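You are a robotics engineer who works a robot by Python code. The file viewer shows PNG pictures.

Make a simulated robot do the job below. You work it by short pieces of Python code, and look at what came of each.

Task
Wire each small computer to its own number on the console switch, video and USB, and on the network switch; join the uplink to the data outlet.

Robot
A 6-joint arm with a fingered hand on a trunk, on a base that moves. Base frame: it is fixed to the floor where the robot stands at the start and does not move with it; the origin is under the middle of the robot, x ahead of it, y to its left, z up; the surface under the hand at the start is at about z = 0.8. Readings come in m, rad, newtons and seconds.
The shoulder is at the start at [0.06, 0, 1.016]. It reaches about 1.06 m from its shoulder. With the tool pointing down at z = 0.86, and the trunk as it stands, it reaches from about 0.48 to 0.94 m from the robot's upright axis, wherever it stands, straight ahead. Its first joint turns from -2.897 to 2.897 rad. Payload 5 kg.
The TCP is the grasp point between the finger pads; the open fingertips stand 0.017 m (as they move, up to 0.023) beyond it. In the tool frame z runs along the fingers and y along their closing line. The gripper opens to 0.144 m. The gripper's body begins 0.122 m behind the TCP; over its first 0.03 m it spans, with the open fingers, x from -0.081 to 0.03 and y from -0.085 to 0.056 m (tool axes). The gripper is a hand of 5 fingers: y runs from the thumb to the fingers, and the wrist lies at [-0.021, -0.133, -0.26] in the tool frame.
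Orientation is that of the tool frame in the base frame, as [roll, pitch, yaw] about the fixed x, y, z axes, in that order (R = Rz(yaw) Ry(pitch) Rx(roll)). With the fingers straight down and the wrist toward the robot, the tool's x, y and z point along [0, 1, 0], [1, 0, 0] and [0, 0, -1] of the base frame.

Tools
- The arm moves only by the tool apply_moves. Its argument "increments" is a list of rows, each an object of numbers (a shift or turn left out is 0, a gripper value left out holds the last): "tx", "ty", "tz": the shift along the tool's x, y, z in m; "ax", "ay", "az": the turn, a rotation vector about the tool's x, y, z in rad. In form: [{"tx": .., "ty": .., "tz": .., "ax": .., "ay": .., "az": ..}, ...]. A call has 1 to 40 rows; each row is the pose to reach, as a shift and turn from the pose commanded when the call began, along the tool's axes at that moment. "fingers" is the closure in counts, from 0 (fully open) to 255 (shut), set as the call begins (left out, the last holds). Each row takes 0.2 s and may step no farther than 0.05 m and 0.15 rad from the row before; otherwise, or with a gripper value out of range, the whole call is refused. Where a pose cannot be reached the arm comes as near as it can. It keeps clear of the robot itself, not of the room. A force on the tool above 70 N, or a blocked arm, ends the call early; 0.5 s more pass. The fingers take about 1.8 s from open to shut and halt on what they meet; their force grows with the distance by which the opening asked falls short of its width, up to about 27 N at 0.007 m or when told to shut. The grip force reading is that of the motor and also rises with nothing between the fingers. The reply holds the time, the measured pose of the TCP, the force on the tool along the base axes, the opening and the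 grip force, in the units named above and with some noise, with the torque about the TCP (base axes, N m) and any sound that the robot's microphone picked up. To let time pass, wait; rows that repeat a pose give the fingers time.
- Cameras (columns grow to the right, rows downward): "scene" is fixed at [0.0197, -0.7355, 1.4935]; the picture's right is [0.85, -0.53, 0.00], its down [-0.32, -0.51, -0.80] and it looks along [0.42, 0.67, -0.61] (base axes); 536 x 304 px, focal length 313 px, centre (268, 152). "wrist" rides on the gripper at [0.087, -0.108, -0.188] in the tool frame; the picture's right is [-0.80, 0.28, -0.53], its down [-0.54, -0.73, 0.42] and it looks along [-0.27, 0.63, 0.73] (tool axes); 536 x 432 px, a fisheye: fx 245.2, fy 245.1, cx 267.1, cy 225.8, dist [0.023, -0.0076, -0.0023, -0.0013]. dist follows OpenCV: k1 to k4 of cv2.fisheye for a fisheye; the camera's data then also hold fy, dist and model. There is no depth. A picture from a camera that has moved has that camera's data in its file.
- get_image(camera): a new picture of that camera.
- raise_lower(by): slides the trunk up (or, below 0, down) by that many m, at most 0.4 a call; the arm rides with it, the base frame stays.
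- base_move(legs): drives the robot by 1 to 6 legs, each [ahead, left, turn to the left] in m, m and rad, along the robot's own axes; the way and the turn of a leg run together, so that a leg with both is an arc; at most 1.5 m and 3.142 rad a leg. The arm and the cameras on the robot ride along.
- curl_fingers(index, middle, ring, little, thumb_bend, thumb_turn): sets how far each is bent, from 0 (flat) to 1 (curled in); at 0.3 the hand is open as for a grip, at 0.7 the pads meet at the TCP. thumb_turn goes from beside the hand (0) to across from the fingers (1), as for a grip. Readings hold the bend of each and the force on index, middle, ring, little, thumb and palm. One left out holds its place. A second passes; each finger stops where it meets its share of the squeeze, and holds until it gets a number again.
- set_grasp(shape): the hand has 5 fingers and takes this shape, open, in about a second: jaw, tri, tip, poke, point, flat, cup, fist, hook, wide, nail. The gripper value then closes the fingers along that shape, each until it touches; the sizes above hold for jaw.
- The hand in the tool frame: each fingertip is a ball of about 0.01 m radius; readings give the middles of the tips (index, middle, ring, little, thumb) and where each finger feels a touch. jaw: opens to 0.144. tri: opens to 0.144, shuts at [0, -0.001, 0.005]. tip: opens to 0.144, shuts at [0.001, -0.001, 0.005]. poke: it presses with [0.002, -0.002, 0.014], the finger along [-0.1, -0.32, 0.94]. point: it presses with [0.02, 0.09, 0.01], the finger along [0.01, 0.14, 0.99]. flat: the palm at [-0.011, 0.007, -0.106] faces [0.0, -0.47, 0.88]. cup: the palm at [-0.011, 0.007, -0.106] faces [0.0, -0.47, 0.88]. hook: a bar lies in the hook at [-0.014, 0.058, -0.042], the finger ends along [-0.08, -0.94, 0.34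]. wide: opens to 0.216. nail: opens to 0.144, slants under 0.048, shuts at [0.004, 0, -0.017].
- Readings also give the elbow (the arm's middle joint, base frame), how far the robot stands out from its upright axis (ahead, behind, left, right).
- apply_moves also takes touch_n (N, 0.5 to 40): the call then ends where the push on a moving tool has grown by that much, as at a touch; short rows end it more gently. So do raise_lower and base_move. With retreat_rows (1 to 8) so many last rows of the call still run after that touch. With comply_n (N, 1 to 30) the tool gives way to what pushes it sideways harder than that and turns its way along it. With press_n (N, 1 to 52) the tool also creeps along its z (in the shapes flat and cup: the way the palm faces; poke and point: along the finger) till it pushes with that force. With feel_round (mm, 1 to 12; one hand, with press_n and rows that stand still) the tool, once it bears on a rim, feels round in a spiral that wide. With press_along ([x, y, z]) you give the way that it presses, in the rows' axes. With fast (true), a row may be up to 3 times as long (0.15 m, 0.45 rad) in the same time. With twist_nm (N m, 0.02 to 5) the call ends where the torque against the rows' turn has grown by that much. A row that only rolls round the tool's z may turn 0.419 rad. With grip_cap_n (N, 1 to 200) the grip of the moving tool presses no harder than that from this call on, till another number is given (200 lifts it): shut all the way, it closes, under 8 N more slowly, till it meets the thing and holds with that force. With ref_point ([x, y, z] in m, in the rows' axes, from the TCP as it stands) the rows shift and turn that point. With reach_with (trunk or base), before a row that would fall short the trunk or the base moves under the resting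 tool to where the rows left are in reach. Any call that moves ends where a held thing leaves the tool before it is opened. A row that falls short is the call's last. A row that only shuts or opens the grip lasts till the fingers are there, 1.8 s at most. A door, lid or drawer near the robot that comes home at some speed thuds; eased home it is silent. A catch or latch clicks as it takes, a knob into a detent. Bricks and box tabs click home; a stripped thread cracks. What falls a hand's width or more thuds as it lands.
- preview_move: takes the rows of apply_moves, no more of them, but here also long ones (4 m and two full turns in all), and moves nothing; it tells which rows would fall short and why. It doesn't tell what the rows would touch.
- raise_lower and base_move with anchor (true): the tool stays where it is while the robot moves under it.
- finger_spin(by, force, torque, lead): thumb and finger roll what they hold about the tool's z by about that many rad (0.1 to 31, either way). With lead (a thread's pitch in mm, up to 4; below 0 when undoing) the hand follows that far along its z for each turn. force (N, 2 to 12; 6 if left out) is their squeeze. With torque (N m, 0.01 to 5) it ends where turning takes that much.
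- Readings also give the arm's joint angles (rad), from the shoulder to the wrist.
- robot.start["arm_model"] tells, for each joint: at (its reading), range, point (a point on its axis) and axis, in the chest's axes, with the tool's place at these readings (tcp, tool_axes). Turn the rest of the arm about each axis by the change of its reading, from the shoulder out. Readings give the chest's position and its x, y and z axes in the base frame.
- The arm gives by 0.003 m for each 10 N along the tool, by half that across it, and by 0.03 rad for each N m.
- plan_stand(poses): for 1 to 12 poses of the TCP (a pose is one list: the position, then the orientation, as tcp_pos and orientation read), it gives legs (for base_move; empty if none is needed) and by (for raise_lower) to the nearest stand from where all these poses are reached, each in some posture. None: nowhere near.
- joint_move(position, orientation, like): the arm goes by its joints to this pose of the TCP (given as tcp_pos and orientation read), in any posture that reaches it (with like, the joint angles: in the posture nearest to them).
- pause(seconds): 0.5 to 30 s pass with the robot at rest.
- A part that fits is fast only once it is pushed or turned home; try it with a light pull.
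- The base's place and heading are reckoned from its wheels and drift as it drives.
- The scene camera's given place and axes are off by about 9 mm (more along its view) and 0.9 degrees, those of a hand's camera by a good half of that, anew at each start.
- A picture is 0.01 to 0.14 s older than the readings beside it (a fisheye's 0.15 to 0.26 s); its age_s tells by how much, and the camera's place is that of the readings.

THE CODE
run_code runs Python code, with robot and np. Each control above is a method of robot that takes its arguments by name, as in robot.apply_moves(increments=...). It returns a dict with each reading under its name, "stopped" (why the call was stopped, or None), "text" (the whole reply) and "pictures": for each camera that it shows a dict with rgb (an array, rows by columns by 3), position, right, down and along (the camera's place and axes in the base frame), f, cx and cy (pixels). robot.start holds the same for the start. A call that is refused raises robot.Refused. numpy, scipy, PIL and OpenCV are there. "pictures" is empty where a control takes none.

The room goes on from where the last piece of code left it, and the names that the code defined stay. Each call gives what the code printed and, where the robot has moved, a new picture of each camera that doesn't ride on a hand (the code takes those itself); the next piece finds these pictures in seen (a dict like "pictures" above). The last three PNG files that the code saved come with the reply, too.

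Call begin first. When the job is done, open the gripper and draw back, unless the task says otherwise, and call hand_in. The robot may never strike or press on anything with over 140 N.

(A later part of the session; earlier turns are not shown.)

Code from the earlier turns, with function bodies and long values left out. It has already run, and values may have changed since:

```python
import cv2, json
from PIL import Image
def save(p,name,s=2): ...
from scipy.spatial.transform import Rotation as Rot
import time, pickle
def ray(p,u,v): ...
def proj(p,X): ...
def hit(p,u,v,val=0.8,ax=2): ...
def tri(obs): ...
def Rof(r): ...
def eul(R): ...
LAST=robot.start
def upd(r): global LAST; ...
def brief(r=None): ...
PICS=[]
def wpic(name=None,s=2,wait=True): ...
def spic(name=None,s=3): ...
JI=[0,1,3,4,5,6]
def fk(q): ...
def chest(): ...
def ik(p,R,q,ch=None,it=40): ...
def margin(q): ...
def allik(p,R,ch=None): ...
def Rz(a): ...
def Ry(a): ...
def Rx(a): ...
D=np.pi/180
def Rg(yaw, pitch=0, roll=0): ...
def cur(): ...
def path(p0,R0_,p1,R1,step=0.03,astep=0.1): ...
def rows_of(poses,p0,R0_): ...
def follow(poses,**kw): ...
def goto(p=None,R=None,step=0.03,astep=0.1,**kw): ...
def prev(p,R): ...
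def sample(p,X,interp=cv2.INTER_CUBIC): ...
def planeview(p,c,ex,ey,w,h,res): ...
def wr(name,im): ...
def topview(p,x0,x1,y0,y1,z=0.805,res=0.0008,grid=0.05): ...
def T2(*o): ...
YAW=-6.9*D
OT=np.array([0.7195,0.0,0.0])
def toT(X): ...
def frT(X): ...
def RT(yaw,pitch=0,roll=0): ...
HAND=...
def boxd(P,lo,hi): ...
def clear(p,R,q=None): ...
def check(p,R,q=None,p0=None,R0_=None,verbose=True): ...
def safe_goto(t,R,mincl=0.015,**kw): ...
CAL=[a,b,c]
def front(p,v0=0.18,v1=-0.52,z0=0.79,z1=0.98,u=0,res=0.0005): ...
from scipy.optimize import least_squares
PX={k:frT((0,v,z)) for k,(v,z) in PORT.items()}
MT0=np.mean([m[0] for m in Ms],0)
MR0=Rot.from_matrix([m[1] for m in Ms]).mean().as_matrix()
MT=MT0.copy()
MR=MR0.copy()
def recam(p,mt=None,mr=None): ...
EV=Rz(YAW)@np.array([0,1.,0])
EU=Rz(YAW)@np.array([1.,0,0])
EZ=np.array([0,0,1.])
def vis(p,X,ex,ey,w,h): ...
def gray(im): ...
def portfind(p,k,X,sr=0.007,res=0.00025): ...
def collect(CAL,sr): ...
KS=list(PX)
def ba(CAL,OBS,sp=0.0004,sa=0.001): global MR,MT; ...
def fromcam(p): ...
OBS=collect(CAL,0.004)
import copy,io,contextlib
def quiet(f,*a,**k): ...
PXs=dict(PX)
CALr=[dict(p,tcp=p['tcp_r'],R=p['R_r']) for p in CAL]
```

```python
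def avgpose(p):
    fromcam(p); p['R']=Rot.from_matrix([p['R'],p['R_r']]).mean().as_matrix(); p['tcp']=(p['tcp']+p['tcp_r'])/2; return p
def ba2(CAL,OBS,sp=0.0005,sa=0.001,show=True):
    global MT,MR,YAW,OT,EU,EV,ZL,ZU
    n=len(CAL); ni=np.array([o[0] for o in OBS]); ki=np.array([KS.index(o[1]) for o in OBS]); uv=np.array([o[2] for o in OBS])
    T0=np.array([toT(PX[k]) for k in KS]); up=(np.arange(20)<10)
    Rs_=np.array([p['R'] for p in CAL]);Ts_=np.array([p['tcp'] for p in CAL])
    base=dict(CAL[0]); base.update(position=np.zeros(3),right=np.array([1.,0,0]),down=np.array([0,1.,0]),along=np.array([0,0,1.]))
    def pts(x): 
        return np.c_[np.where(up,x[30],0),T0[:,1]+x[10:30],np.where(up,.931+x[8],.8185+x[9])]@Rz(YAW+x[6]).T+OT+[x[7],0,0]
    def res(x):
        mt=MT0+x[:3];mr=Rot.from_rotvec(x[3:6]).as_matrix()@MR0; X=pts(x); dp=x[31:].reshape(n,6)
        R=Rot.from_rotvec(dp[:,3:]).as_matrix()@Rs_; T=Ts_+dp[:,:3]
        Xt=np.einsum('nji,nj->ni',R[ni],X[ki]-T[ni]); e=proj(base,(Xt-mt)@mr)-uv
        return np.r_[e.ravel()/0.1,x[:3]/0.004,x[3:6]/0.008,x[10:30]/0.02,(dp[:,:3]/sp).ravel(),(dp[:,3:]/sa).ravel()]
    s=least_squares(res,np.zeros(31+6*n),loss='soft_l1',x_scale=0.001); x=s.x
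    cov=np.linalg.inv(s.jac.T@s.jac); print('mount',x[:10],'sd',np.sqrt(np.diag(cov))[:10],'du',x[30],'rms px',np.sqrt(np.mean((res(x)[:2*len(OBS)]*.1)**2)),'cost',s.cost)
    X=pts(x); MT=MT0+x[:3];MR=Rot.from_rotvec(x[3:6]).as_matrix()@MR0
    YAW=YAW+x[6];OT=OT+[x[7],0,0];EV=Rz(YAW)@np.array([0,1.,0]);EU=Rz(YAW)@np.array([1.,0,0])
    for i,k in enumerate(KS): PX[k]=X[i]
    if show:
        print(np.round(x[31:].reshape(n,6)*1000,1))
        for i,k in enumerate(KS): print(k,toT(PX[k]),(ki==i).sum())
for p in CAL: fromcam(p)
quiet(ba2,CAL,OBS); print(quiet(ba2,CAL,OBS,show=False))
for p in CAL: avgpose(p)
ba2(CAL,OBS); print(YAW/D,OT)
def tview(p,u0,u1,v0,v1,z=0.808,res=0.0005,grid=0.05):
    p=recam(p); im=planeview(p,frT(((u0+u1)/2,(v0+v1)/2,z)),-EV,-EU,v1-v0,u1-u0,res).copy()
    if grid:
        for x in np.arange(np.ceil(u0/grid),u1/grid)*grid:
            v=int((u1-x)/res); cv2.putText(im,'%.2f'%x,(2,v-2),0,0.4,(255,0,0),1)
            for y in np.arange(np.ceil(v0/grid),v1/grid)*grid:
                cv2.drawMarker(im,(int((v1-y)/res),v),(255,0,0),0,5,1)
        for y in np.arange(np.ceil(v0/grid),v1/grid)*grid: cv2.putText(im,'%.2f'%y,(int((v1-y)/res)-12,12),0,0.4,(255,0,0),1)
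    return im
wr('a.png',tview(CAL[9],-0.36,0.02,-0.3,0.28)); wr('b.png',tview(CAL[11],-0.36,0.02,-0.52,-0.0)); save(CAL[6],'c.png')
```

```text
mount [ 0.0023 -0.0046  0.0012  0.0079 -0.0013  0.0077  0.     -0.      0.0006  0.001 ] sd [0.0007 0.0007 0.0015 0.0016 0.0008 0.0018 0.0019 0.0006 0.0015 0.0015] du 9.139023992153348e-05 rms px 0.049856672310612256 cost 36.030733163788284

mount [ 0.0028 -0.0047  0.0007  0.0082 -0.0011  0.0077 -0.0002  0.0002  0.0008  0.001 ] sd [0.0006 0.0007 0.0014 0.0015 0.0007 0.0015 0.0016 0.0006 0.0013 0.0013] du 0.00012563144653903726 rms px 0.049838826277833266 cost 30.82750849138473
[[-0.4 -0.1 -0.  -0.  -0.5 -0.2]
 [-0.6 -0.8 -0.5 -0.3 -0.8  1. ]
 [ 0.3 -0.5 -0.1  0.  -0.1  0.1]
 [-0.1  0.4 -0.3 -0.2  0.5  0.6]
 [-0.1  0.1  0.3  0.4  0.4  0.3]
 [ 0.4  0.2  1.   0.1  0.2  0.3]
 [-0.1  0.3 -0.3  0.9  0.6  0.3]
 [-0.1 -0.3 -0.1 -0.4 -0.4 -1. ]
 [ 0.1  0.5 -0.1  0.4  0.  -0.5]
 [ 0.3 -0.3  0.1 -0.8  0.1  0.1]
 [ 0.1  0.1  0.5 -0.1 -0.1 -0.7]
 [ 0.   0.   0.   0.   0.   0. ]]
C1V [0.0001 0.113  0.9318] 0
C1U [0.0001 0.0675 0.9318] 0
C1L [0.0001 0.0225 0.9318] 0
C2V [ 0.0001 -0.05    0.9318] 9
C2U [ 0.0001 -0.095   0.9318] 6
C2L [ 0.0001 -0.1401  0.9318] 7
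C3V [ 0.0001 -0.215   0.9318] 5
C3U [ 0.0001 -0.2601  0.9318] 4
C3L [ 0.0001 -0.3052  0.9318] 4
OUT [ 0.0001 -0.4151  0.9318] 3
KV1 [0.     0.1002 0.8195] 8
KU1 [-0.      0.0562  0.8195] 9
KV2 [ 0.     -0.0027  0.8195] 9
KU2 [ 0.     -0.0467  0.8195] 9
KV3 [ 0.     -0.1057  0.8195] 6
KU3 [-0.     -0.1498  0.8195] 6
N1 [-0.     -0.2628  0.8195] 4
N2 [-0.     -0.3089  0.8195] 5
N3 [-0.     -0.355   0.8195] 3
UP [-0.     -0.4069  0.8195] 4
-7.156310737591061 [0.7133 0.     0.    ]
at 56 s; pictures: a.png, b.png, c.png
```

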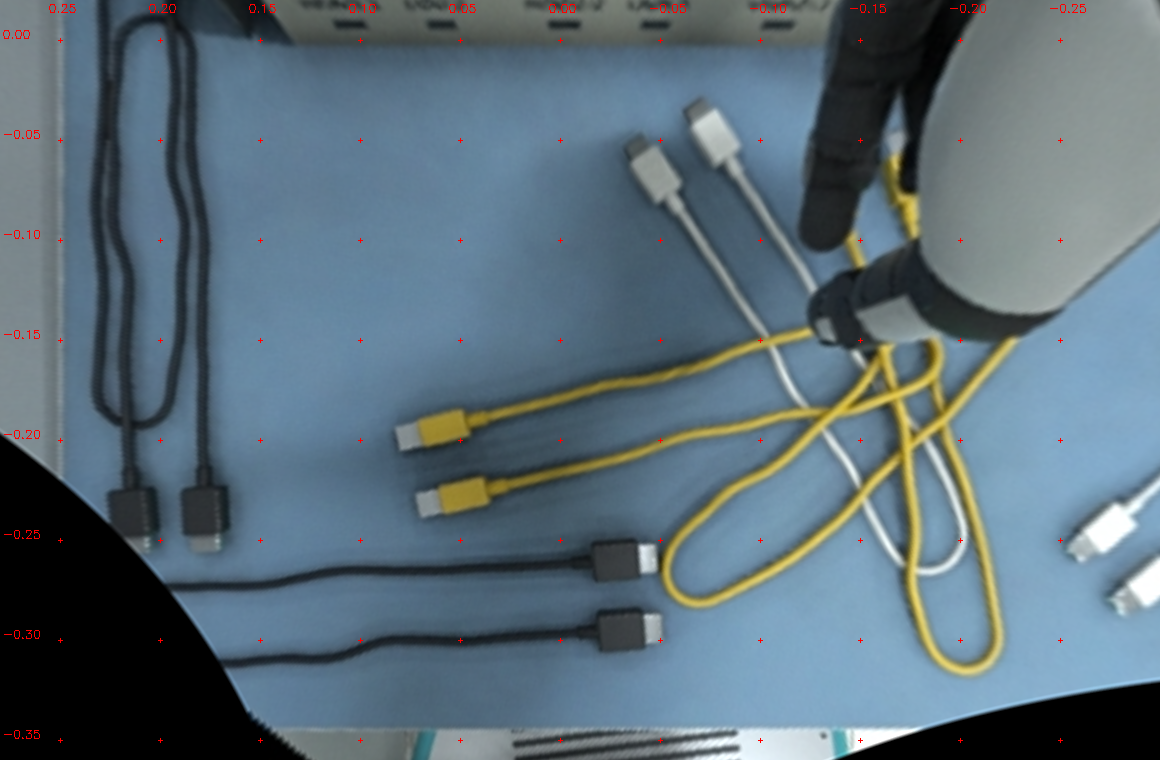

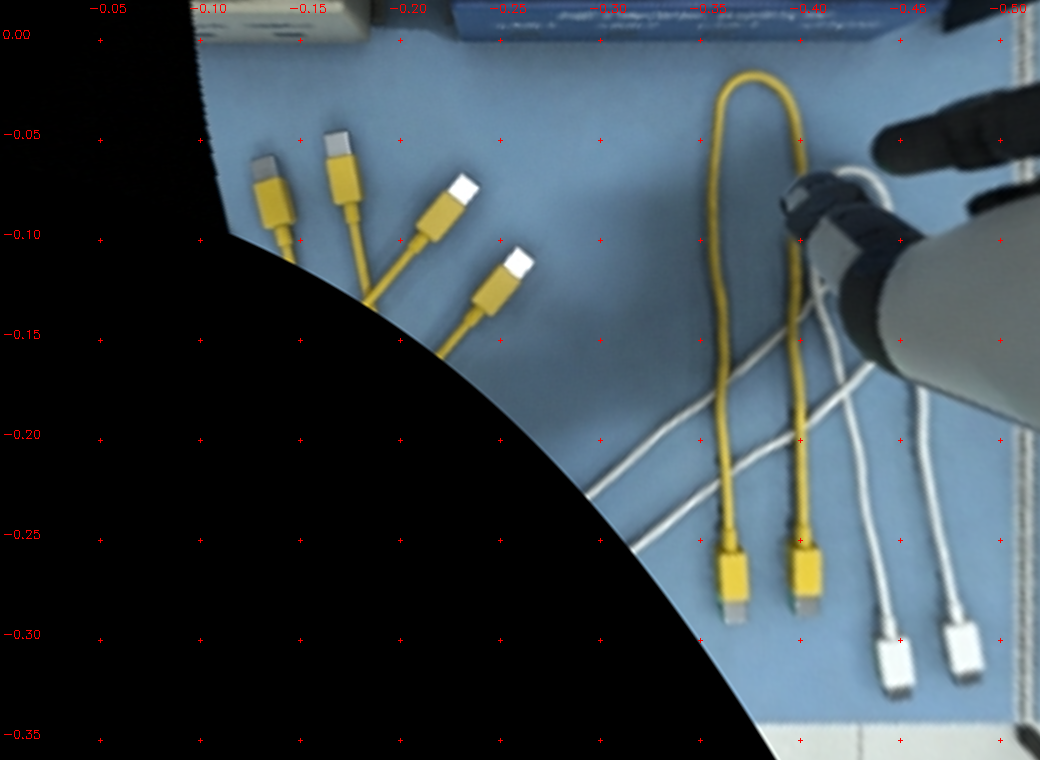

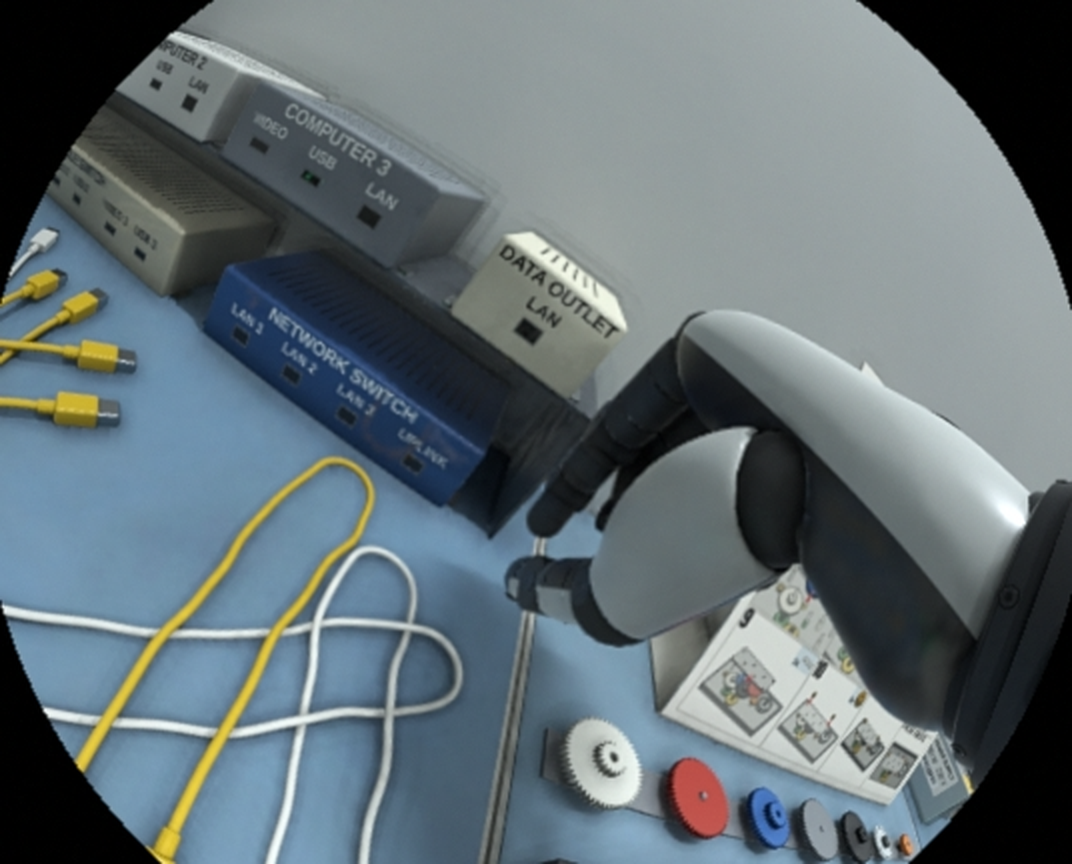

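```python
def look(p,X,size=0.06,n=360,up=(0,0,1)):
    p=recam(p); X=np.array(X,float); d=X-p['position']; L=np.linalg.norm(d); d/=L; r=np.cross(d,up); r/=np.linalg.norm(r); dn=np.cross(d,r)
    return planeview(p,X,r,dn,size,size,size/n*0.99999)
def bestviews(X,ps,k=4):
    o=[(np.linalg.norm(recam(p)['position']-X),i) for i,p in enumerate(ps) if vis(recam(p),X,EU,EV,0.035,0.035)]
    return [ps[i] for d,i in sorted(o)[:k]],np.round([d for d,i in sorted(o)[:k]],3)
rows=[]
for t in [(-0.125,-0.25,0.806),(-0.245,-0.272,0.805),(-0.26,-0.03,0.805)]:
    X=frT(t); ps,ds=bestviews(X,CAL); print(ds); rows.append(np.hstack([look(p,X) for p in ps]+[np.zeros((360,360,3),np.uint8)]*(4-len(ps))))
wr('a.png',np.vstack(rows))
rows=[]
for k in ['C3V','C3U','OUT']:
    ps,ds=bestviews(PX[k],CAL); print(ds); rows.append(np.hstack([planeview(recam(p),PX[k],-EV,-EZ,0.03,0.03,0.03/300*0.9999) for p in ps]+[np.zeros((300,300,3),np.uint8)]*(4-len(ps))))
wr('b.png',np.clip(np.vstack(rows)*1.6,0,255).astype(np.uint8))
```

```text
[0.245 0.28  0.282 0.291]
[0.277 0.362 0.405 0.407]
[0.272 0.288 0.314 0.358]
[0.192 0.285 0.329 0.33 ]
[0.188 0.275 0.305 0.316]
[0.249 0.268 0.386]
at 56 s; pictures: a.png, b.png
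```

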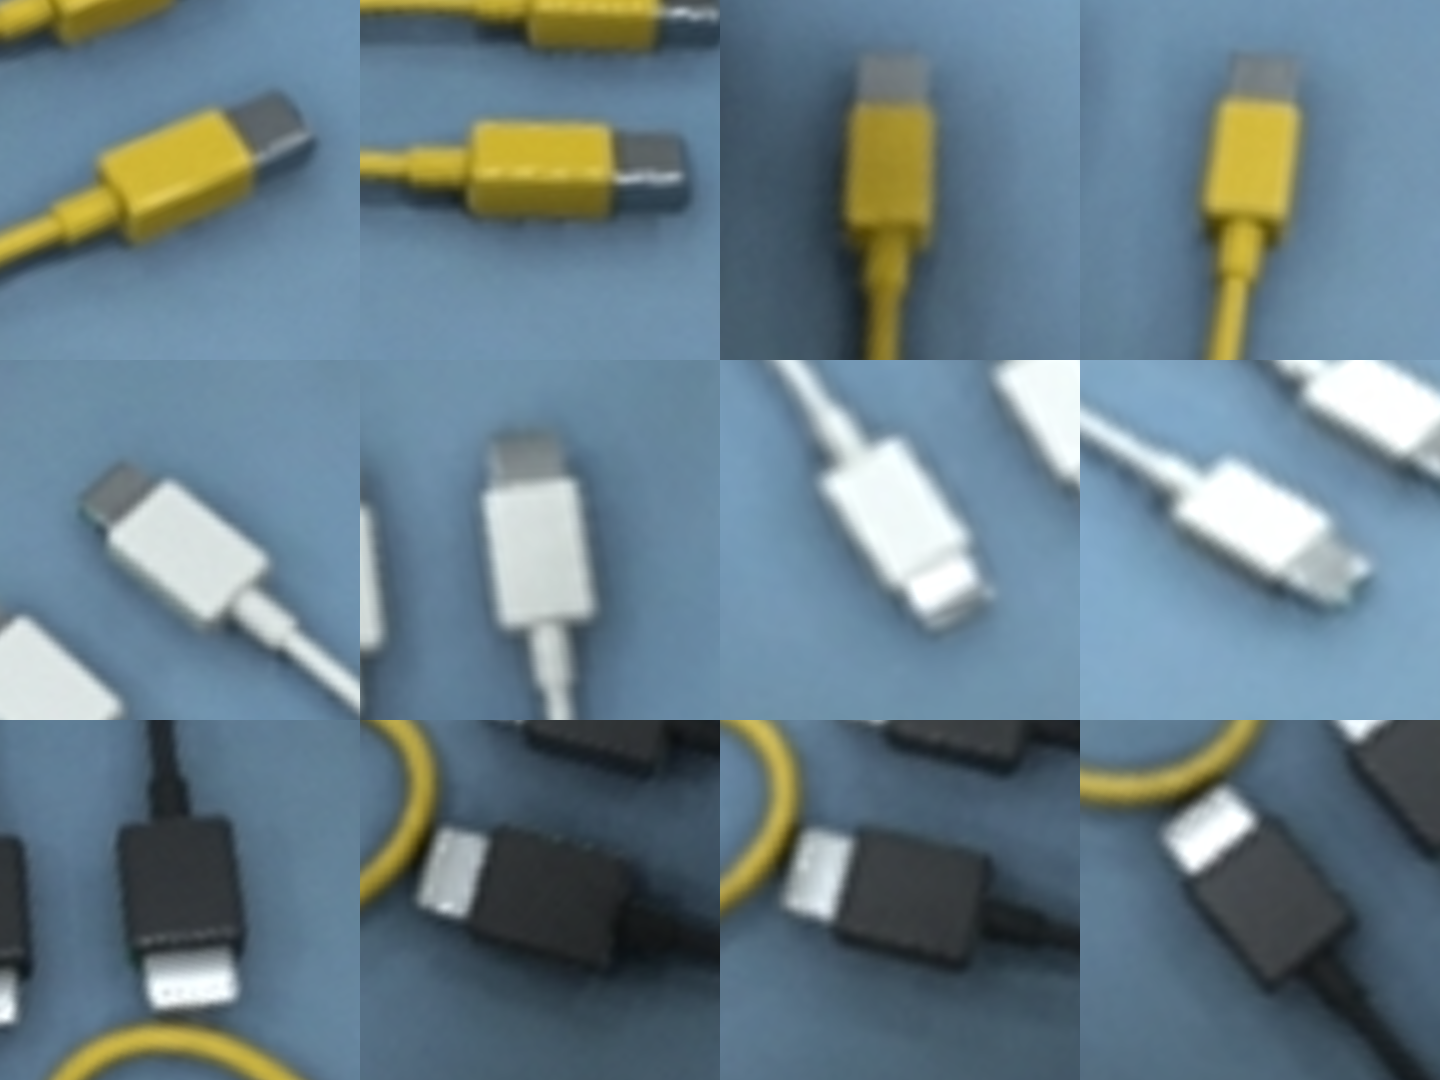

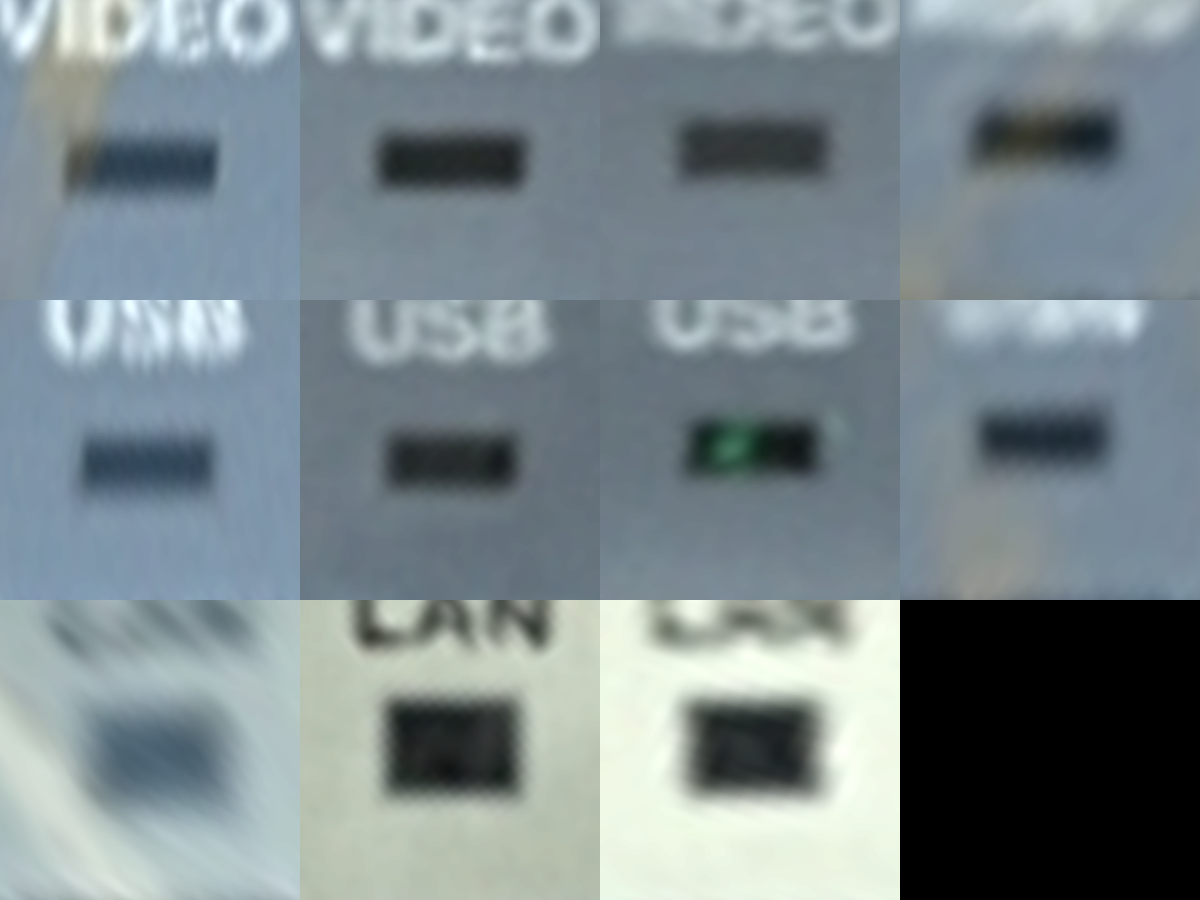

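```python
def wrap(q): return (q+np.pi)%(2*np.pi)-np.pi
def scan(t,pit,ch=None):
    print('pos',t,'pitch',pit)
    for yaw in range(-180,181,30):
        s=allik(frT(t),RT(yaw,pit),ch); s=sorted([q for q in s if q[3]>0],key=lambda q:-q[5])
        print('  %4d'%yaw,' | '.join('%s m%.2f'%(np.round(q[JI],2),margin(q)) for q in s))
scan((-0.2,-0.3,0.86),30); scan((-0.2,0.0,0.86),30)
```

```text
pos (-0.2, -0.3, 0.86) pitch 30
  -180 [ 0.66  0.89  1.1  -0.58  2.42 -2.87] m0.14 | [ 0.66  0.89  1.1  -1.88 -2.42  2.12] m0.45
  -150 [ 0.51  0.9   1.09 -0.97  2.56  2.95] m0.05 | [ 0.51  0.9   1.09 -2.05 -2.56  1.87] m0.30
  -120 [ 0.37  0.78  1.29 -1.09  2.33  2.77] m0.23 | [ 0.37  0.78  1.29 -2.5  -2.33  1.35] m0.36
   -90 [ 0.24  0.59  1.61 -1.13  1.96  2.72] m0.28 | [ 0.24  0.59  1.61 -2.99 -1.96  0.85] m-0.13
   -60 [ 0.17  0.37  1.96 -1.21  1.54  2.7 ] m0.30 | [ 0.17  0.37  1.96  2.84 -1.54  0.46] m0.02
   -30 [ 0.2   0.14  2.29 -1.39  1.1   2.68] m0.27 | [ 0.2   0.14  2.29  2.35 -1.1   0.14] m0.27
     0 [ 0.4  -0.05  2.51 -1.71  0.57  2.72] m0.05 | [ 0.4  -0.05  2.51  1.72 -0.57 -0.13] m0.05
    30 [ 0.74 -0.05  2.52  2.38  0.2  -1.82] m0.05 | [ 0.74 -0.05  2.52 -0.66 -0.2   1.41] m0.05
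    60 [ 0.95  0.13  2.31  1.21  0.71 -1.48] m0.26 | [ 0.95  0.13  2.31 -1.57 -0.71  2.03] m0.26
    90 [ 0.99  0.36  1.98  0.71  1.17 -1.68] m0.58 | [ 0.99  0.36  1.98 -1.8  -1.17  2.09] m0.58
   120 [ 0.92  0.58  1.63  0.3   1.6  -1.97] m0.93 | [ 0.92  0.58  1.63 -1.89 -1.6   2.13] m0.87
   150 [ 0.8   0.77  1.31 -0.11  2.03 -2.35] m0.65 | [ 0.8   0.77  1.31 -1.9  -2.03  2.15] m0.83
   180 [ 0.66  0.89  1.1  -0.58  2.42 -2.87] m0.14 | [ 0.66  0.89  1.1  -1.88 -2.42  2.12] m0.45
pos (-0.2, 0.0, 0.86) pitch 30
  -180 [ 0.21  0.63  1.56  0.01  1.87 -2.28] m0.73 | [ 0.21  0.63  1.56 -1.95 -1.87  2.05] m0.92
  -150 [ 0.06  0.75  1.35 -0.4   2.2  -2.7 ] m0.31 | [ 0.06  0.75  1.35 -1.99 -2.2   1.99] m0.67
  -120 [-0.1   0.77  1.31 -0.76  2.36 -3.11] m-0.11 | [-0.1   0.77  1.31 -2.14 -2.36  1.79] m0.50
   -90 [-0.25  0.69  1.44 -0.97  2.26  2.92] m0.09 | [-0.25  0.7   1.44 -2.48 -2.26  1.4 ] m0.38
   -60 [-0.39  0.54  1.7  -1.06  1.97  2.81] m0.19 | [-0.39  0.54  1.7  -2.91 -1.97  0.96] m-0.05
   -30 [-0.49  0.33  2.02 -1.16  1.61  2.76] m0.24 | [-0.49  0.33  2.02  2.94 -1.61  0.58] m-0.08
     0 [-0.5   0.1   2.35 -1.33  1.22  2.73] m0.22 | [-0.5   0.1   2.35  2.48 -1.22  0.26] m0.22
    30 [-0.33 -0.13  2.6  -1.61  0.72  2.7 ] m-0.03 | [-0.33 -0.13  2.6   1.9  -0.72 -0.07] m-0.03
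    60 [ 0.05 -0.19  2.66 -3.1   0.15 -2.49] m-0.24 | [ 0.05 -0.19  2.66  0.12 -0.15  0.73] m-0.09
    90 [ 0.34 -0.02  2.48  1.33  0.63 -1.5 ] m0.08 | [ 0.33 -0.02  2.48 -1.48 -0.63  1.97] m0.08
   120 [ 0.4   0.22  2.18  0.8   1.08 -1.69] m0.38 | [ 0.4   0.22  2.18 -1.75 -1.08  2.03] m0.38
   150 [ 0.33  0.44  1.85  0.39  1.48 -1.95] m0.71 | [ 0.33  0.44  1.85 -1.89 -1.48  2.05] m0.71
   180 [ 0.21  0.63  1.56  0.01  1.87 -2.28] m0.73 | [ 0.21  0.63  1.56 -1.95 -1.87  2.05] m0.92
at 56 s; pictures: none, as the robot has not moved
```

```python
DIM={'L':[0.024,0.014,0.012,0.012,0.0117,0.008],'U':[0.024,0.016,0.008,0.010,0.012,0.0045],'V':[0.024,0.020,0.009,0.009,0.014,0.0045]}
def boxfaces(x0,x1,w,h):
    y,z=w/2,h/2
    return [(np.array([[x0,-y,z],[x1,-y,z],[x1,y,z],[x0,y,z]]),(0,0,1)),(np.array([[x0,-y,-z],[x1,-y,-z],[x1,y,-z],[x0,y,-z]]),(0,0,-1)),
            (np.array([[x0,y,-z],[x1,y,-z],[x1,y,z],[x0,y,z]]),(0,1,0)),(np.array([[x0,-y,-z],[x1,-y,-z],[x1,-y,z],[x0,-y,z]]),(0,-1,0)),
            (np.array([[x1,-y,-z],[x1,y,-z],[x1,y,z],[x1,-y,z]]),(1,0,0)),(np.array([[x0,-y,-z],[x0,y,-z],[x0,y,z],[x0,-y,z]]),(-1,0,0))]
def plugpolys(p,P,R,dim):
    Lb,Wb,Hb,Ln,Wn,Hn=dim; c=R.T@(p['position']-P)
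    def visf(fs,o): return [(o+i,proj(p,P+f@R.T)) for i,(f,n) in enumerate(fs) if (c-f[0])@np.array(n)>0]
    body=visf(boxfaces(-Lb,0,Wb,Hb),0); nose=visf(boxfaces(0,Ln,Wn,Hn),6)
    an=np.arange(12)*np.pi/6
    def cyl(x0,x1,r):
        X=np.r_[np.c_[np.full(12,x0),r*np.cos(an),r*np.sin(an)],np.c_[np.full(12,x1),r*np.cos(an),r*np.sin(an)]]
        uv=proj(p,P+X@R.T); return (12,uv[cv2.convexHull(uv.astype(np.float32),returnPoints=False)[:,0]])
    boot=[cyl(-Lb-0.02,-Lb,0.0022),cyl(-Lb-0.01,-Lb,0.0032)]
    if c[0]>0: return boot+body+nose
    if c[0]<-Lb: return nose+body+boot
    return nose+boot+body
def softpoly(G,uv,s):
    # soft inside-ness of a convex polygon on grid G
    e=np.roll(uv,-1,0)-uv; L=np.linalg.norm(e,axis=1); k=L>1e-6; n=np.c_[-e[k,1],e[k,0]]/L[k,None]
    if (uv[:,0]*np.roll(uv[:,1],-1)-uv[:,1]*np.roll(uv[:,0],-1)).sum()<0: n=-n
    d=G@n.T-(uv[k]*n).sum(1); return np.clip(d.min(-1)/s+0.5,0,1)
class PF:
    def __init__(s,p,P,R,dim,pad=4,mask=None,sig=0.65,xmin=-0.036):
        s.p=p;s.sig=sig; Lb,Wb,Hb,Ln,Wn,Hn=dim
        pts=np.vstack([proj(p,P+f@R.T) for f,n in boxfaces(max(-Lb,xmin),0,Wb,Hb)+boxfaces(0,Ln,Wn,Hn)+boxfaces(xmin,0,.007,.007)])
        lo=np.maximum(np.floor(pts.min(0)-pad-3).astype(int),0);hi=np.minimum(np.ceil(pts.max(0)+pad+3).astype(int),[535,431]); s.lo=lo;s.hi=hi
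        s.im=p['rgb'][lo[1]:hi[1]+1,lo[0]:hi[0]+1].astype(float); h,w=s.im.shape[:2]; s.h,s.w=h,w
        gx=lo[0]-0.25+np.arange(2*w)*0.5;gy=lo[1]-0.25+np.arange(2*h)*0.5; s.G=np.stack(np.meshgrid(gx,gy),-1)
        G1=np.stack(np.meshgrid(lo[0]+np.arange(w),lo[1]+np.arange(h)),-1).astype(float)
        hull=pts[cv2.convexHull(pts.astype(np.float32),returnPoints=False)[:,0]]
        s.m=softpoly(G1,hull,2*pad)>0
        if mask is not None: s.m&=~mask[lo[1]:hi[1]+1,lo[0]:hi[0]+1]
        s.xy=((G1-G1.mean((0,1)))/15)[s.m]; s.y=s.im[s.m]; s.wt=np.ones(len(s.y))
    def cover(s,P,R,dim):
        C=np.zeros(s.G.shape[:2]+(13,),np.float32); tot=np.zeros(s.G.shape[:2],np.float32); grp={}
        for i,uv in plugpolys(s.p,P,R,dim): grp.setdefault(min(i//6,2),[]).append((i,softpoly(s.G,uv,0.5)))
        for g,l in grp.items():
            if g==2: l=[(12,np.maximum(l[0][1],l[1][1]))]
            sm=sum(a for i,a in l); al=np.minimum(sm,1); C*=(1-al)[...,None]
            for i,a in l: C[...,i]+=a/np.maximum(sm,1)
        C=cv2.GaussianBlur(C,(0,0),s.sig*2); return C.reshape(s.h,2,s.w,2,13).mean((1,3))[s.m].astype(float)
    def res(s,P,R,dim,full=False):
        C=s.cover(P,R,dim); bg=1-C.sum(1,keepdims=True); x,y=s.xy.T
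        A=np.c_[C,bg,bg*np.c_[x,y,x*x,y*y,x*y]]; Aw=A*s.wt[:,None]
        H=Aw.T@Aw+1e-3*np.eye(19)
        for i,j,l in [(0,k,0.15) for k in range(1,6)]+[(6,k,0.05) for k in range(7,12)]+[(0,12,0.3)]: H[i,i]+=l;H[j,j]+=l;H[i,j]-=l;H[j,i]-=l
        co=np.linalg.solve(H,Aw.T@(s.y*s.wt[:,None])); r=A@co-s.y
        if full: return r,A@co
        return (r*s.wt[:,None]).ravel()
    def rew(s,P,R,dim,c=22):
        r,_=s.res(P,R,dim,True); e=np.sqrt((r**2).mean(1)); s.wt=1/np.sqrt(1+(e/c)**2); return np.mean(np.log1p((e/c)**2))
def fitgen(ps,model,x0,prior=None,masks=None,rounds=((5,1.5),(4,0.8),(3.5,0.6)),xmin=-0.036):
    x=np.array(x0,float)
    for pad,sig in rounds:
        fs=[PF(p,*model(x),pad=pad,sig=sig,mask=None if masks is None else masks[i],xmin=xmin) for i,p in enumerate(ps)]
        for it in range(4):
            if it:
                for f in fs: f.rew(*model(x))
            fn=lambda x:np.concatenate([f.res(*model(x))/60 for f in fs]+([prior(x)] if prior else []))
            r=fn(x); J=np.array([(fn(x+0.1*e)-r)/0.1 for e in np.eye(len(x))]).T
            d=-np.linalg.solve(J.T@J+0.02*np.eye(len(x)),J.T@r); d*=min(1,2/np.abs(d).max())
            for k in (1.5,1,0.4,0):
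                if k==0 or (fn(x+k*d)**2).sum()<(r**2).sum(): break
            x=x+k*d
    return x,[round(f.rew(*model(x)),3) for f in fs],np.sqrt(np.diag(np.linalg.inv(J.T@J+1e-6*np.eye(len(x)))))
def overlay(p,P,R,dim,size=0.06,n=360,c=None,draw=True):
    X=P+R@[-0.008,0,0] if c is None else c; d=X-p['position']; L=np.linalg.norm(d); d=d/L; r=np.array(p['right'])-d*(d@p['right']); r/=np.linalg.norm(r); dn=np.cross(d,r)
    im=planeview(p,X,r,dn,size,size,size/n*0.99999).copy()
    if draw:
      for i,uv in plugpolys(p,P,R,dim):
        if i==12: continue
        rr=ray(p,uv[:,0],uv[:,1]); rr=rr/(rr@d)[:,None]*L; q=np.c_[rr@r,rr@dn]/size*n+n/2-.5
        cv2.polylines(im,[np.round(q*16).astype(np.int32)],True,(255,0,0),1,cv2.LINE_AA,4)
    return im
ims=[]
for typ,t,yaw in [('L',(-0.117,-0.254),-41),('U',(-0.252,-0.264),132),('V',(-0.26,-0.039),-89)]:
    X=frT((*t,0.808)); ps=[recam(p) for p in bestviews(X,CAL,4)[0]]
    # per-view first (pose noise), then joint with sizes
    def model(x): return frT((t[0]+x[0]/1e3,t[1]+x[1]/1e3,0.808+x[3]/1e3)),Rz(YAW+yaw*D+x[2]*0.04),np.array(DIM[typ])+x[4:10]/1e3
    t0=time.time(); x,c,sd=fitgen(ps,model,np.zeros(10),prior=lambda x:x[4:]/2); P,R,dm=model(x)
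    print(typ,toT(P),yaw+x[2]*.04/D,dm*1000,c,sd,time.time()-t0); ims.append(np.hstack([overlay(p,P,R,dm) for p in ps]))
wr('a.png',np.vstack(ims))
```

```text
L [-0.1159 -0.2568  0.8072] -41.634101168423456 [22.4215 13.6834  7.6696 11.2906 13.8846  5.4717] [np.float64(0.248), np.float64(0.306), np.float64(0.108), np.float64(0.139)] [0.1643 0.13   0.1111 0.1624 0.2217 0.17   0.2917 0.5001 0.3999 0.7619] 5.728969097137451
U [-0.2513 -0.2661  0.8056] 129.01957103176673 [22.9336 15.4195  4.7272  6.4406 12.3429  5.4821] [np.float64(0.135), np.float64(0.166), np.float64(0.167), np.float64(0.252)] [0.1651 0.1903 0.1284 0.2106 0.3114 0.1812 0.5051 0.444  0.5575 1.0741] 6.0280351638793945
V [-0.259  -0.04    0.8071] -85.11783735813023 [22.4326 18.264   6.7258  7.369  13.2822 11.8222] [np.float64(0.181), np.float64(0.115), np.float64(0.124), np.float64(0.149)] [0.0832 0.1378 0.1112 0.2102 0.3569 0.3812 1.167  0.1563 0.2095 0.4304] 6.513199090957642
at 56 s; pictures: a.png
```

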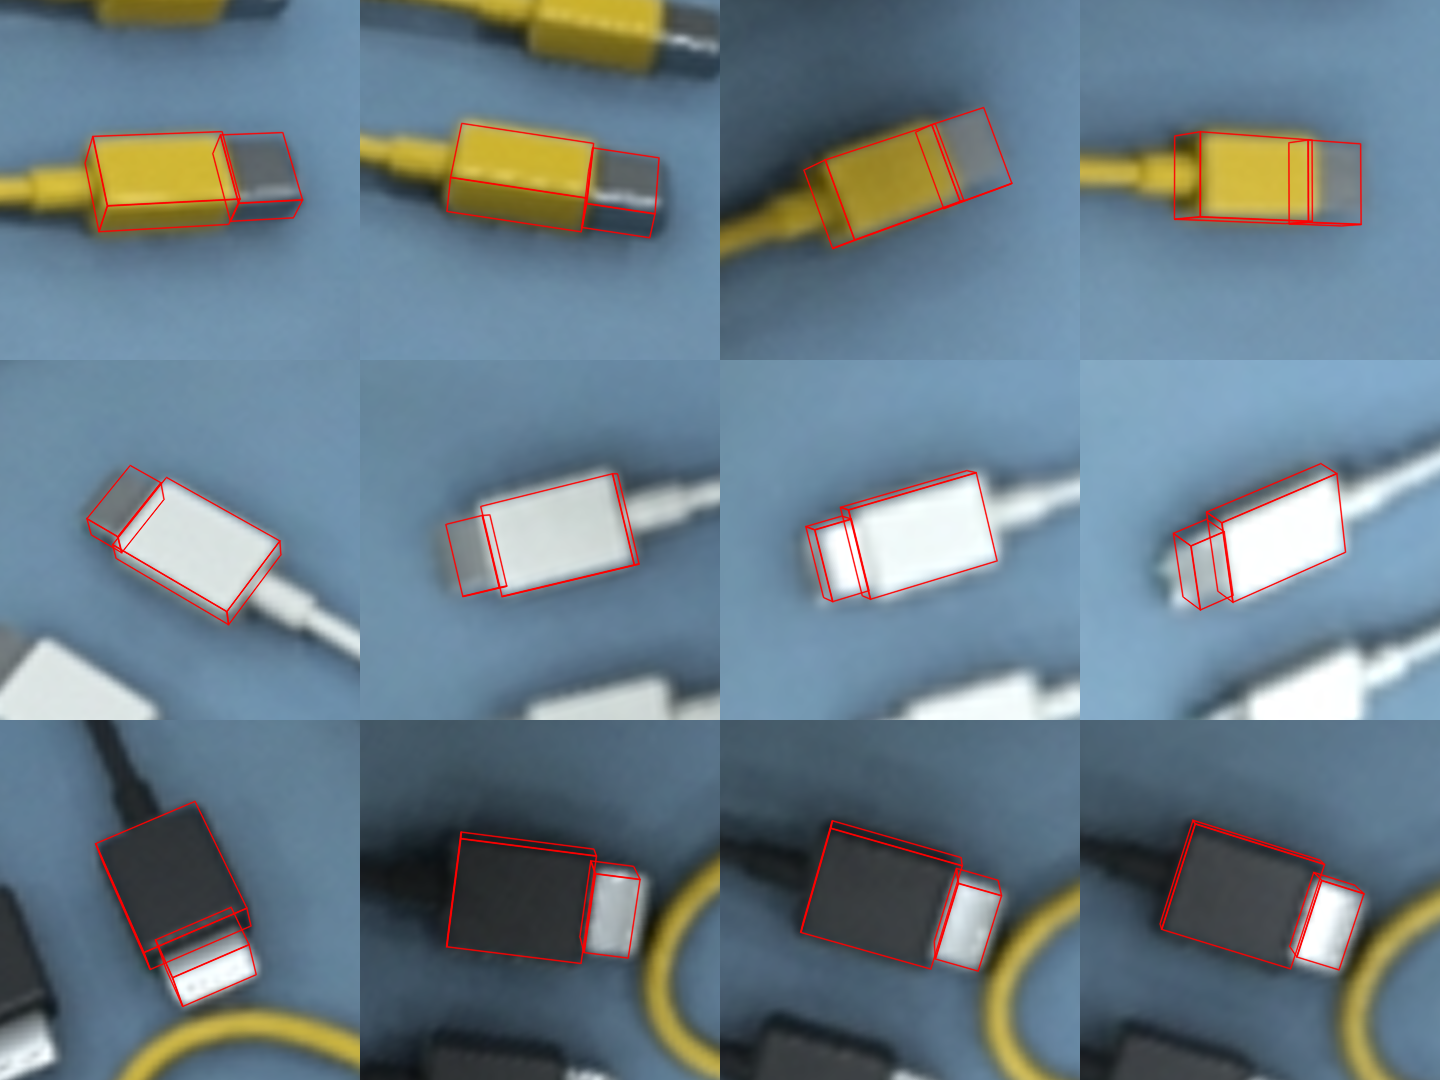

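```python
def branch(p,R,sign=-1):
    s=[q for q in allik(p,R) if q[3]>0 and np.sign(q[5])==sign]; return s[0] if s else None
def jcheck(q1):
    q0=np.array(LAST['joint angles']); cp,cR=chest(); cl={};P=[]
    for k in np.linspace(0,1,41):
        q=q0+(q1-q0)*k; p,R,_,_=fk(q); p=cR@p+cp; R=cR@R; P.append(toT(p))
        for a_,v in clear(p,R,q).items(): cl[a_]=min(cl.get(a_,9),float(v))
    return cl,np.min(P,0),np.max(P,0)
WALLV=0.264
brief(safe_goto((-0.2,-0.35,1.05),RT(60,10)))
p1=frT((-0.25,-0.35,1.05));R1=RT(100,20); q1=branch(p1,R1); print(LAST['joint angles'],q1,jcheck(q1))
```

```text
t 58.5 stop None p [0.4675, -0.3227, 1.0504] o [3.138, -0.173, 0.924] F [0.2, 1.0, 0.4] w 0.0131 ff [0.0, 0.0, 0.0, 0.0, 0.1, 0.0]
[0.845, -0.145, 0.0, 1.977, 0.171, 0.841, -0.576] [ 1.0759  0.1349  0.      1.7115 -1.9161 -1.6156  2.4257] ({'table': 0.236, 'dev': 0.18, 'wall': 0.256, 'back': 0.18}, array([-0.25 , -0.567,  1.05 ]), array([-0.0751, -0.35  ,  1.2297]))
at 59 s; pictures: scene
```

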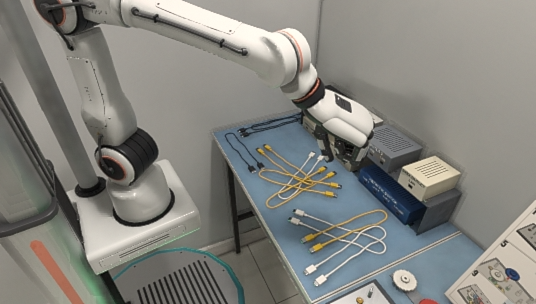

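```python
def jmove(p,R,q):
    r=upd(robot.joint_move(position=[float(x) for x in p],orientation=eul(R),like=[float(x) for x in q])); print(r['joint angles']); brief(); return r
try: jmove(p1,R1,q1)
except robot.Refused as e:
    print(e)
    for t,R in [((-0.12,-0.3,1.0),RT(50,30)),((-0.12,-0.3,1.0),RT(60,30)),((-0.15,-0.3,1.0),RT(60,25))]:
        q=branch(frT(t),R); print(q,jcheck(q))
```

```text
[1.077, 0.127, 0.0, 1.723, -1.915, -1.609, 2.419]
t 64.4 stop None p [0.4205, -0.316, 1.0489] o [3.14, -0.348, 1.619] F [0.0, 0.3, 0.1] w 0.0131 ff [0.0, 0.0, 0.0, 0.1, 0.0, 0.1]
at 64 s; pictures: scene
```

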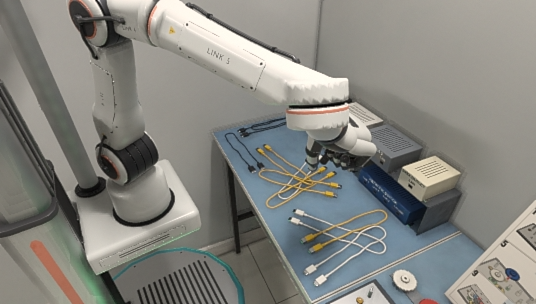

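```python
def shot(name=None,s=2):
    p=wpic(name,s); avgpose(p); return recam(p)
for t,R in [((-0.25,-0.35,0.92),RT(140,25)),((-0.268,-0.367,0.87),RT(180,25))]:
    check(frT(t),R); brief(safe_goto(t,R)); p=shot('a.png'); CAL.append(PICS[-1]); print(LAST['joint angles'])
spic('s.png')
```

```text
q [ 0.96  0.58  0.    1.44 -1.9  -2.    2.12] margin 0.61 jump 0.03 err 0.0000 {'table': 0.106, 'dev': 0.138, 'wall': 0.342, 'back': 0.265}
t 66.5 stop None p [0.4234, -0.3175, 0.9203] o [3.141, -0.442, 2.322] F [-0.3, 0.3, -0.6] w 0.0131 ff [0.1, 0.0, 0.0, 0.1, 0.0, 0.0]
[0.958, 0.583, 0.0, 1.436, -1.892, -2.005, 2.129]
q [ 0.81  0.77  0.    1.26 -2.03 -2.31  1.85] margin 0.55 jump 0.03 err 0.0000 {'table': 0.056, 'dev': 0.127, 'wall': 0.438, 'back': 0.209}
t 69.5 stop None p [0.4005, -0.3287, 0.8705] o [-3.138, -0.437, 3.011] F [0.1, 0.8, 0.4] w 0.0131 ff [0.0, 0.0, 0.1, 0.0, 0.1, 0.0]
[0.813, 0.756, 0.0, 1.278, -2.037, -2.3, 1.847]
at 70 s; pictures: scene, a.png, s.png
```

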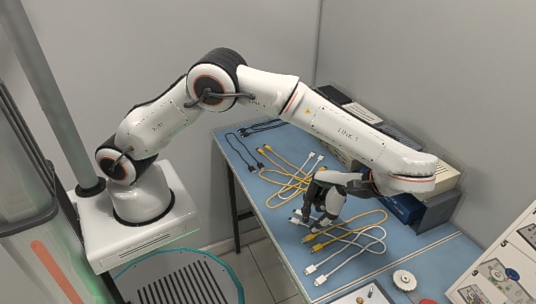

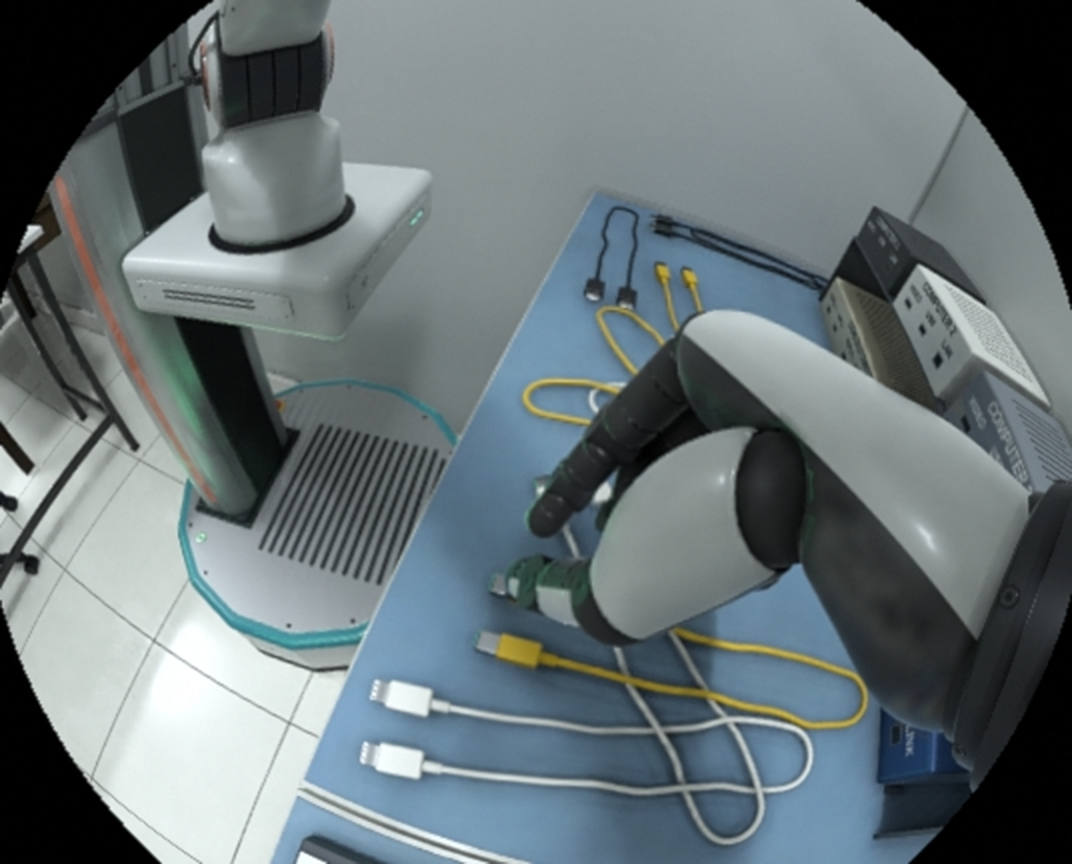

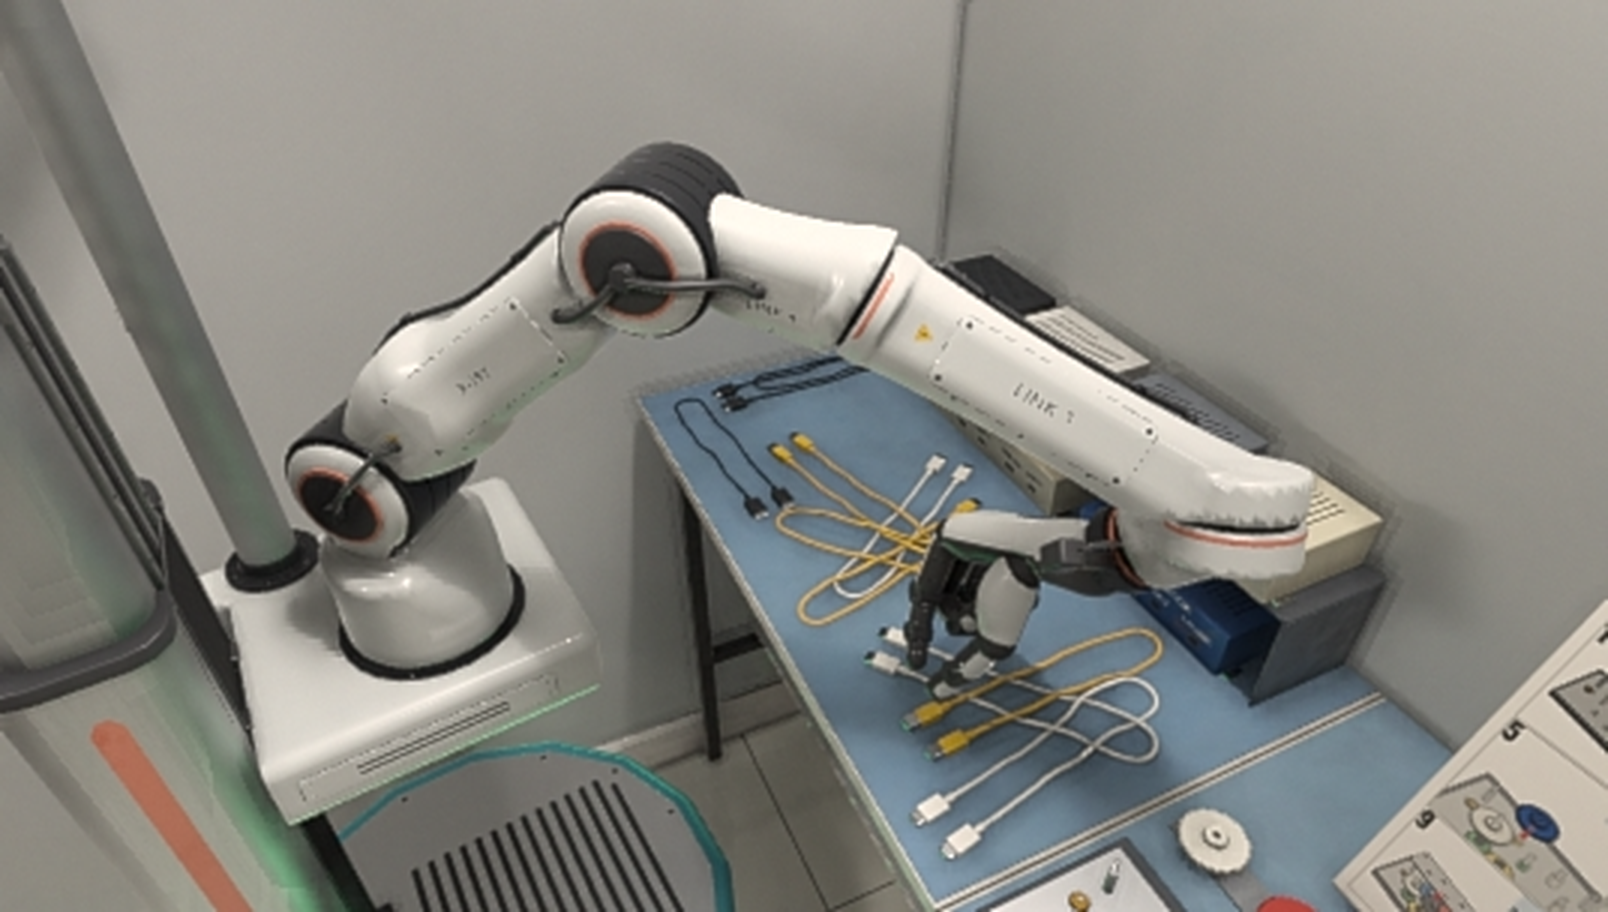

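```python
def armov(name='s.png'):
    p=spic(); im=np.array(Image.fromarray(p['rgb']).resize((1072,608),Image.LANCZOS)); cp,cR=chest(); _,_,pts,axs=fk(np.array(LAST['joint angles'])); pts=pts@cR.T+cp; axs=axs@cR.T
    t,R=cur()
    def circ(X,r,col):
        uv=proj(p,X)*2+.5; cv2.circle(im,tuple(uv.astype(int)),int(2*r*p['f']/((X-p['position'])@p['along'])),col,1)
    for h in HAND: circ(t+R@h[:3],h[3],(255,0,0))
    for k in(-0.05,0.05): circ(pts[4]+axs[4]*k,0.06,(0,255,0) if k>0 else (0,0,255))
    wr(name,im)
armov()
safe_goto((-0.315,-0.325,0.83),RT(180,25),mincl=0.005)
r=goto(frT((-0.315,-0.325,0.80)),RT(180,25),step=0.002,touch_n=2); brief(); t,R=cur(); print(toT(t),toT(t+np.array(r['fingertips'])@R.T)[[0,4]],r['text'])
p=shot('a.png'); print(toT(p['tcp']))
goto(frT((-0.315,-0.325,0.85)))
```

```text
STOP stopped in row 8: the force on the tool changed by as much as was asked; the commanded pose now lies on the row's line, as far along as the tool got
t 73.3 stop stopped in row 8: the force on the tool changed by as much as was asked; the commanded pose now lies on the row's line, as far along as the tool got p [0.36, -0.2844, 0.8193] o [-3.139, -0.435, 3.018] F [0.4, -0.1, -0.7] w 0.0133 ff [0.0, 0.1, 0.0, 0.1, 0.0, 0.1]
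[-0.3151 -0.3262  0.8193] [[-0.3188 -0.3103  0.8142]
 [-0.3165 -0.344   0.8157]] time: 73.3
tcp_pos: [0.36, -0.2844, 0.8193]
orientation: [-3.139, -0.435, 3.018]
force: [0.4, -0.1, -0.7]
torque: [0.01, 0.0, 0.0]
width: 0.0133
finger_force: 0.1
shape: tip
bend: [0.66, 0.93, 0.95, 0.96, 0.67, 1.0]
finger forces: [0.0, 0.1, 0.0, 0.1, 0.0, 0.1]
fingertips: [[0.0012, 0.0159, 0.0061], [-0.0119, -0.0058, -0.0659], [-0.0357, -0.0099, -0.0799], [-0.0521, -0.0121, -0.0876], [-0.0002, -0.0178, 0.0039]]
joint angles: [0.808, 0.667, 0.0, 1.571, -2.232, -1.99, 1.606]
elbow: [0.2297, -0.1806, 1.2699]
joints allow a turn about the tool's z of: [1.571, -1.92]
trunk travel left (down, up): [-0.425, 0.165]
robot x, y, heading: [0.0016, -0.0021, -0.0]
stands out: [0.531, 0.319, 0.319, 0.487]
chest position: [0.0001, -0.0012, 1.0162]
chest axes: [[1.0, 0.0, -0.0008], [0.0, 1.0, 0.0008], [0.0008, -0.0008, 1.0]]
stopped in row 8: the force on the tool changed by as much as was asked; the commanded pose now lies on the row's line, as far along as the tool got
[-0.3153 -0.3255  0.8188]
at 75 s; pictures: scene, s.png, a.png
```

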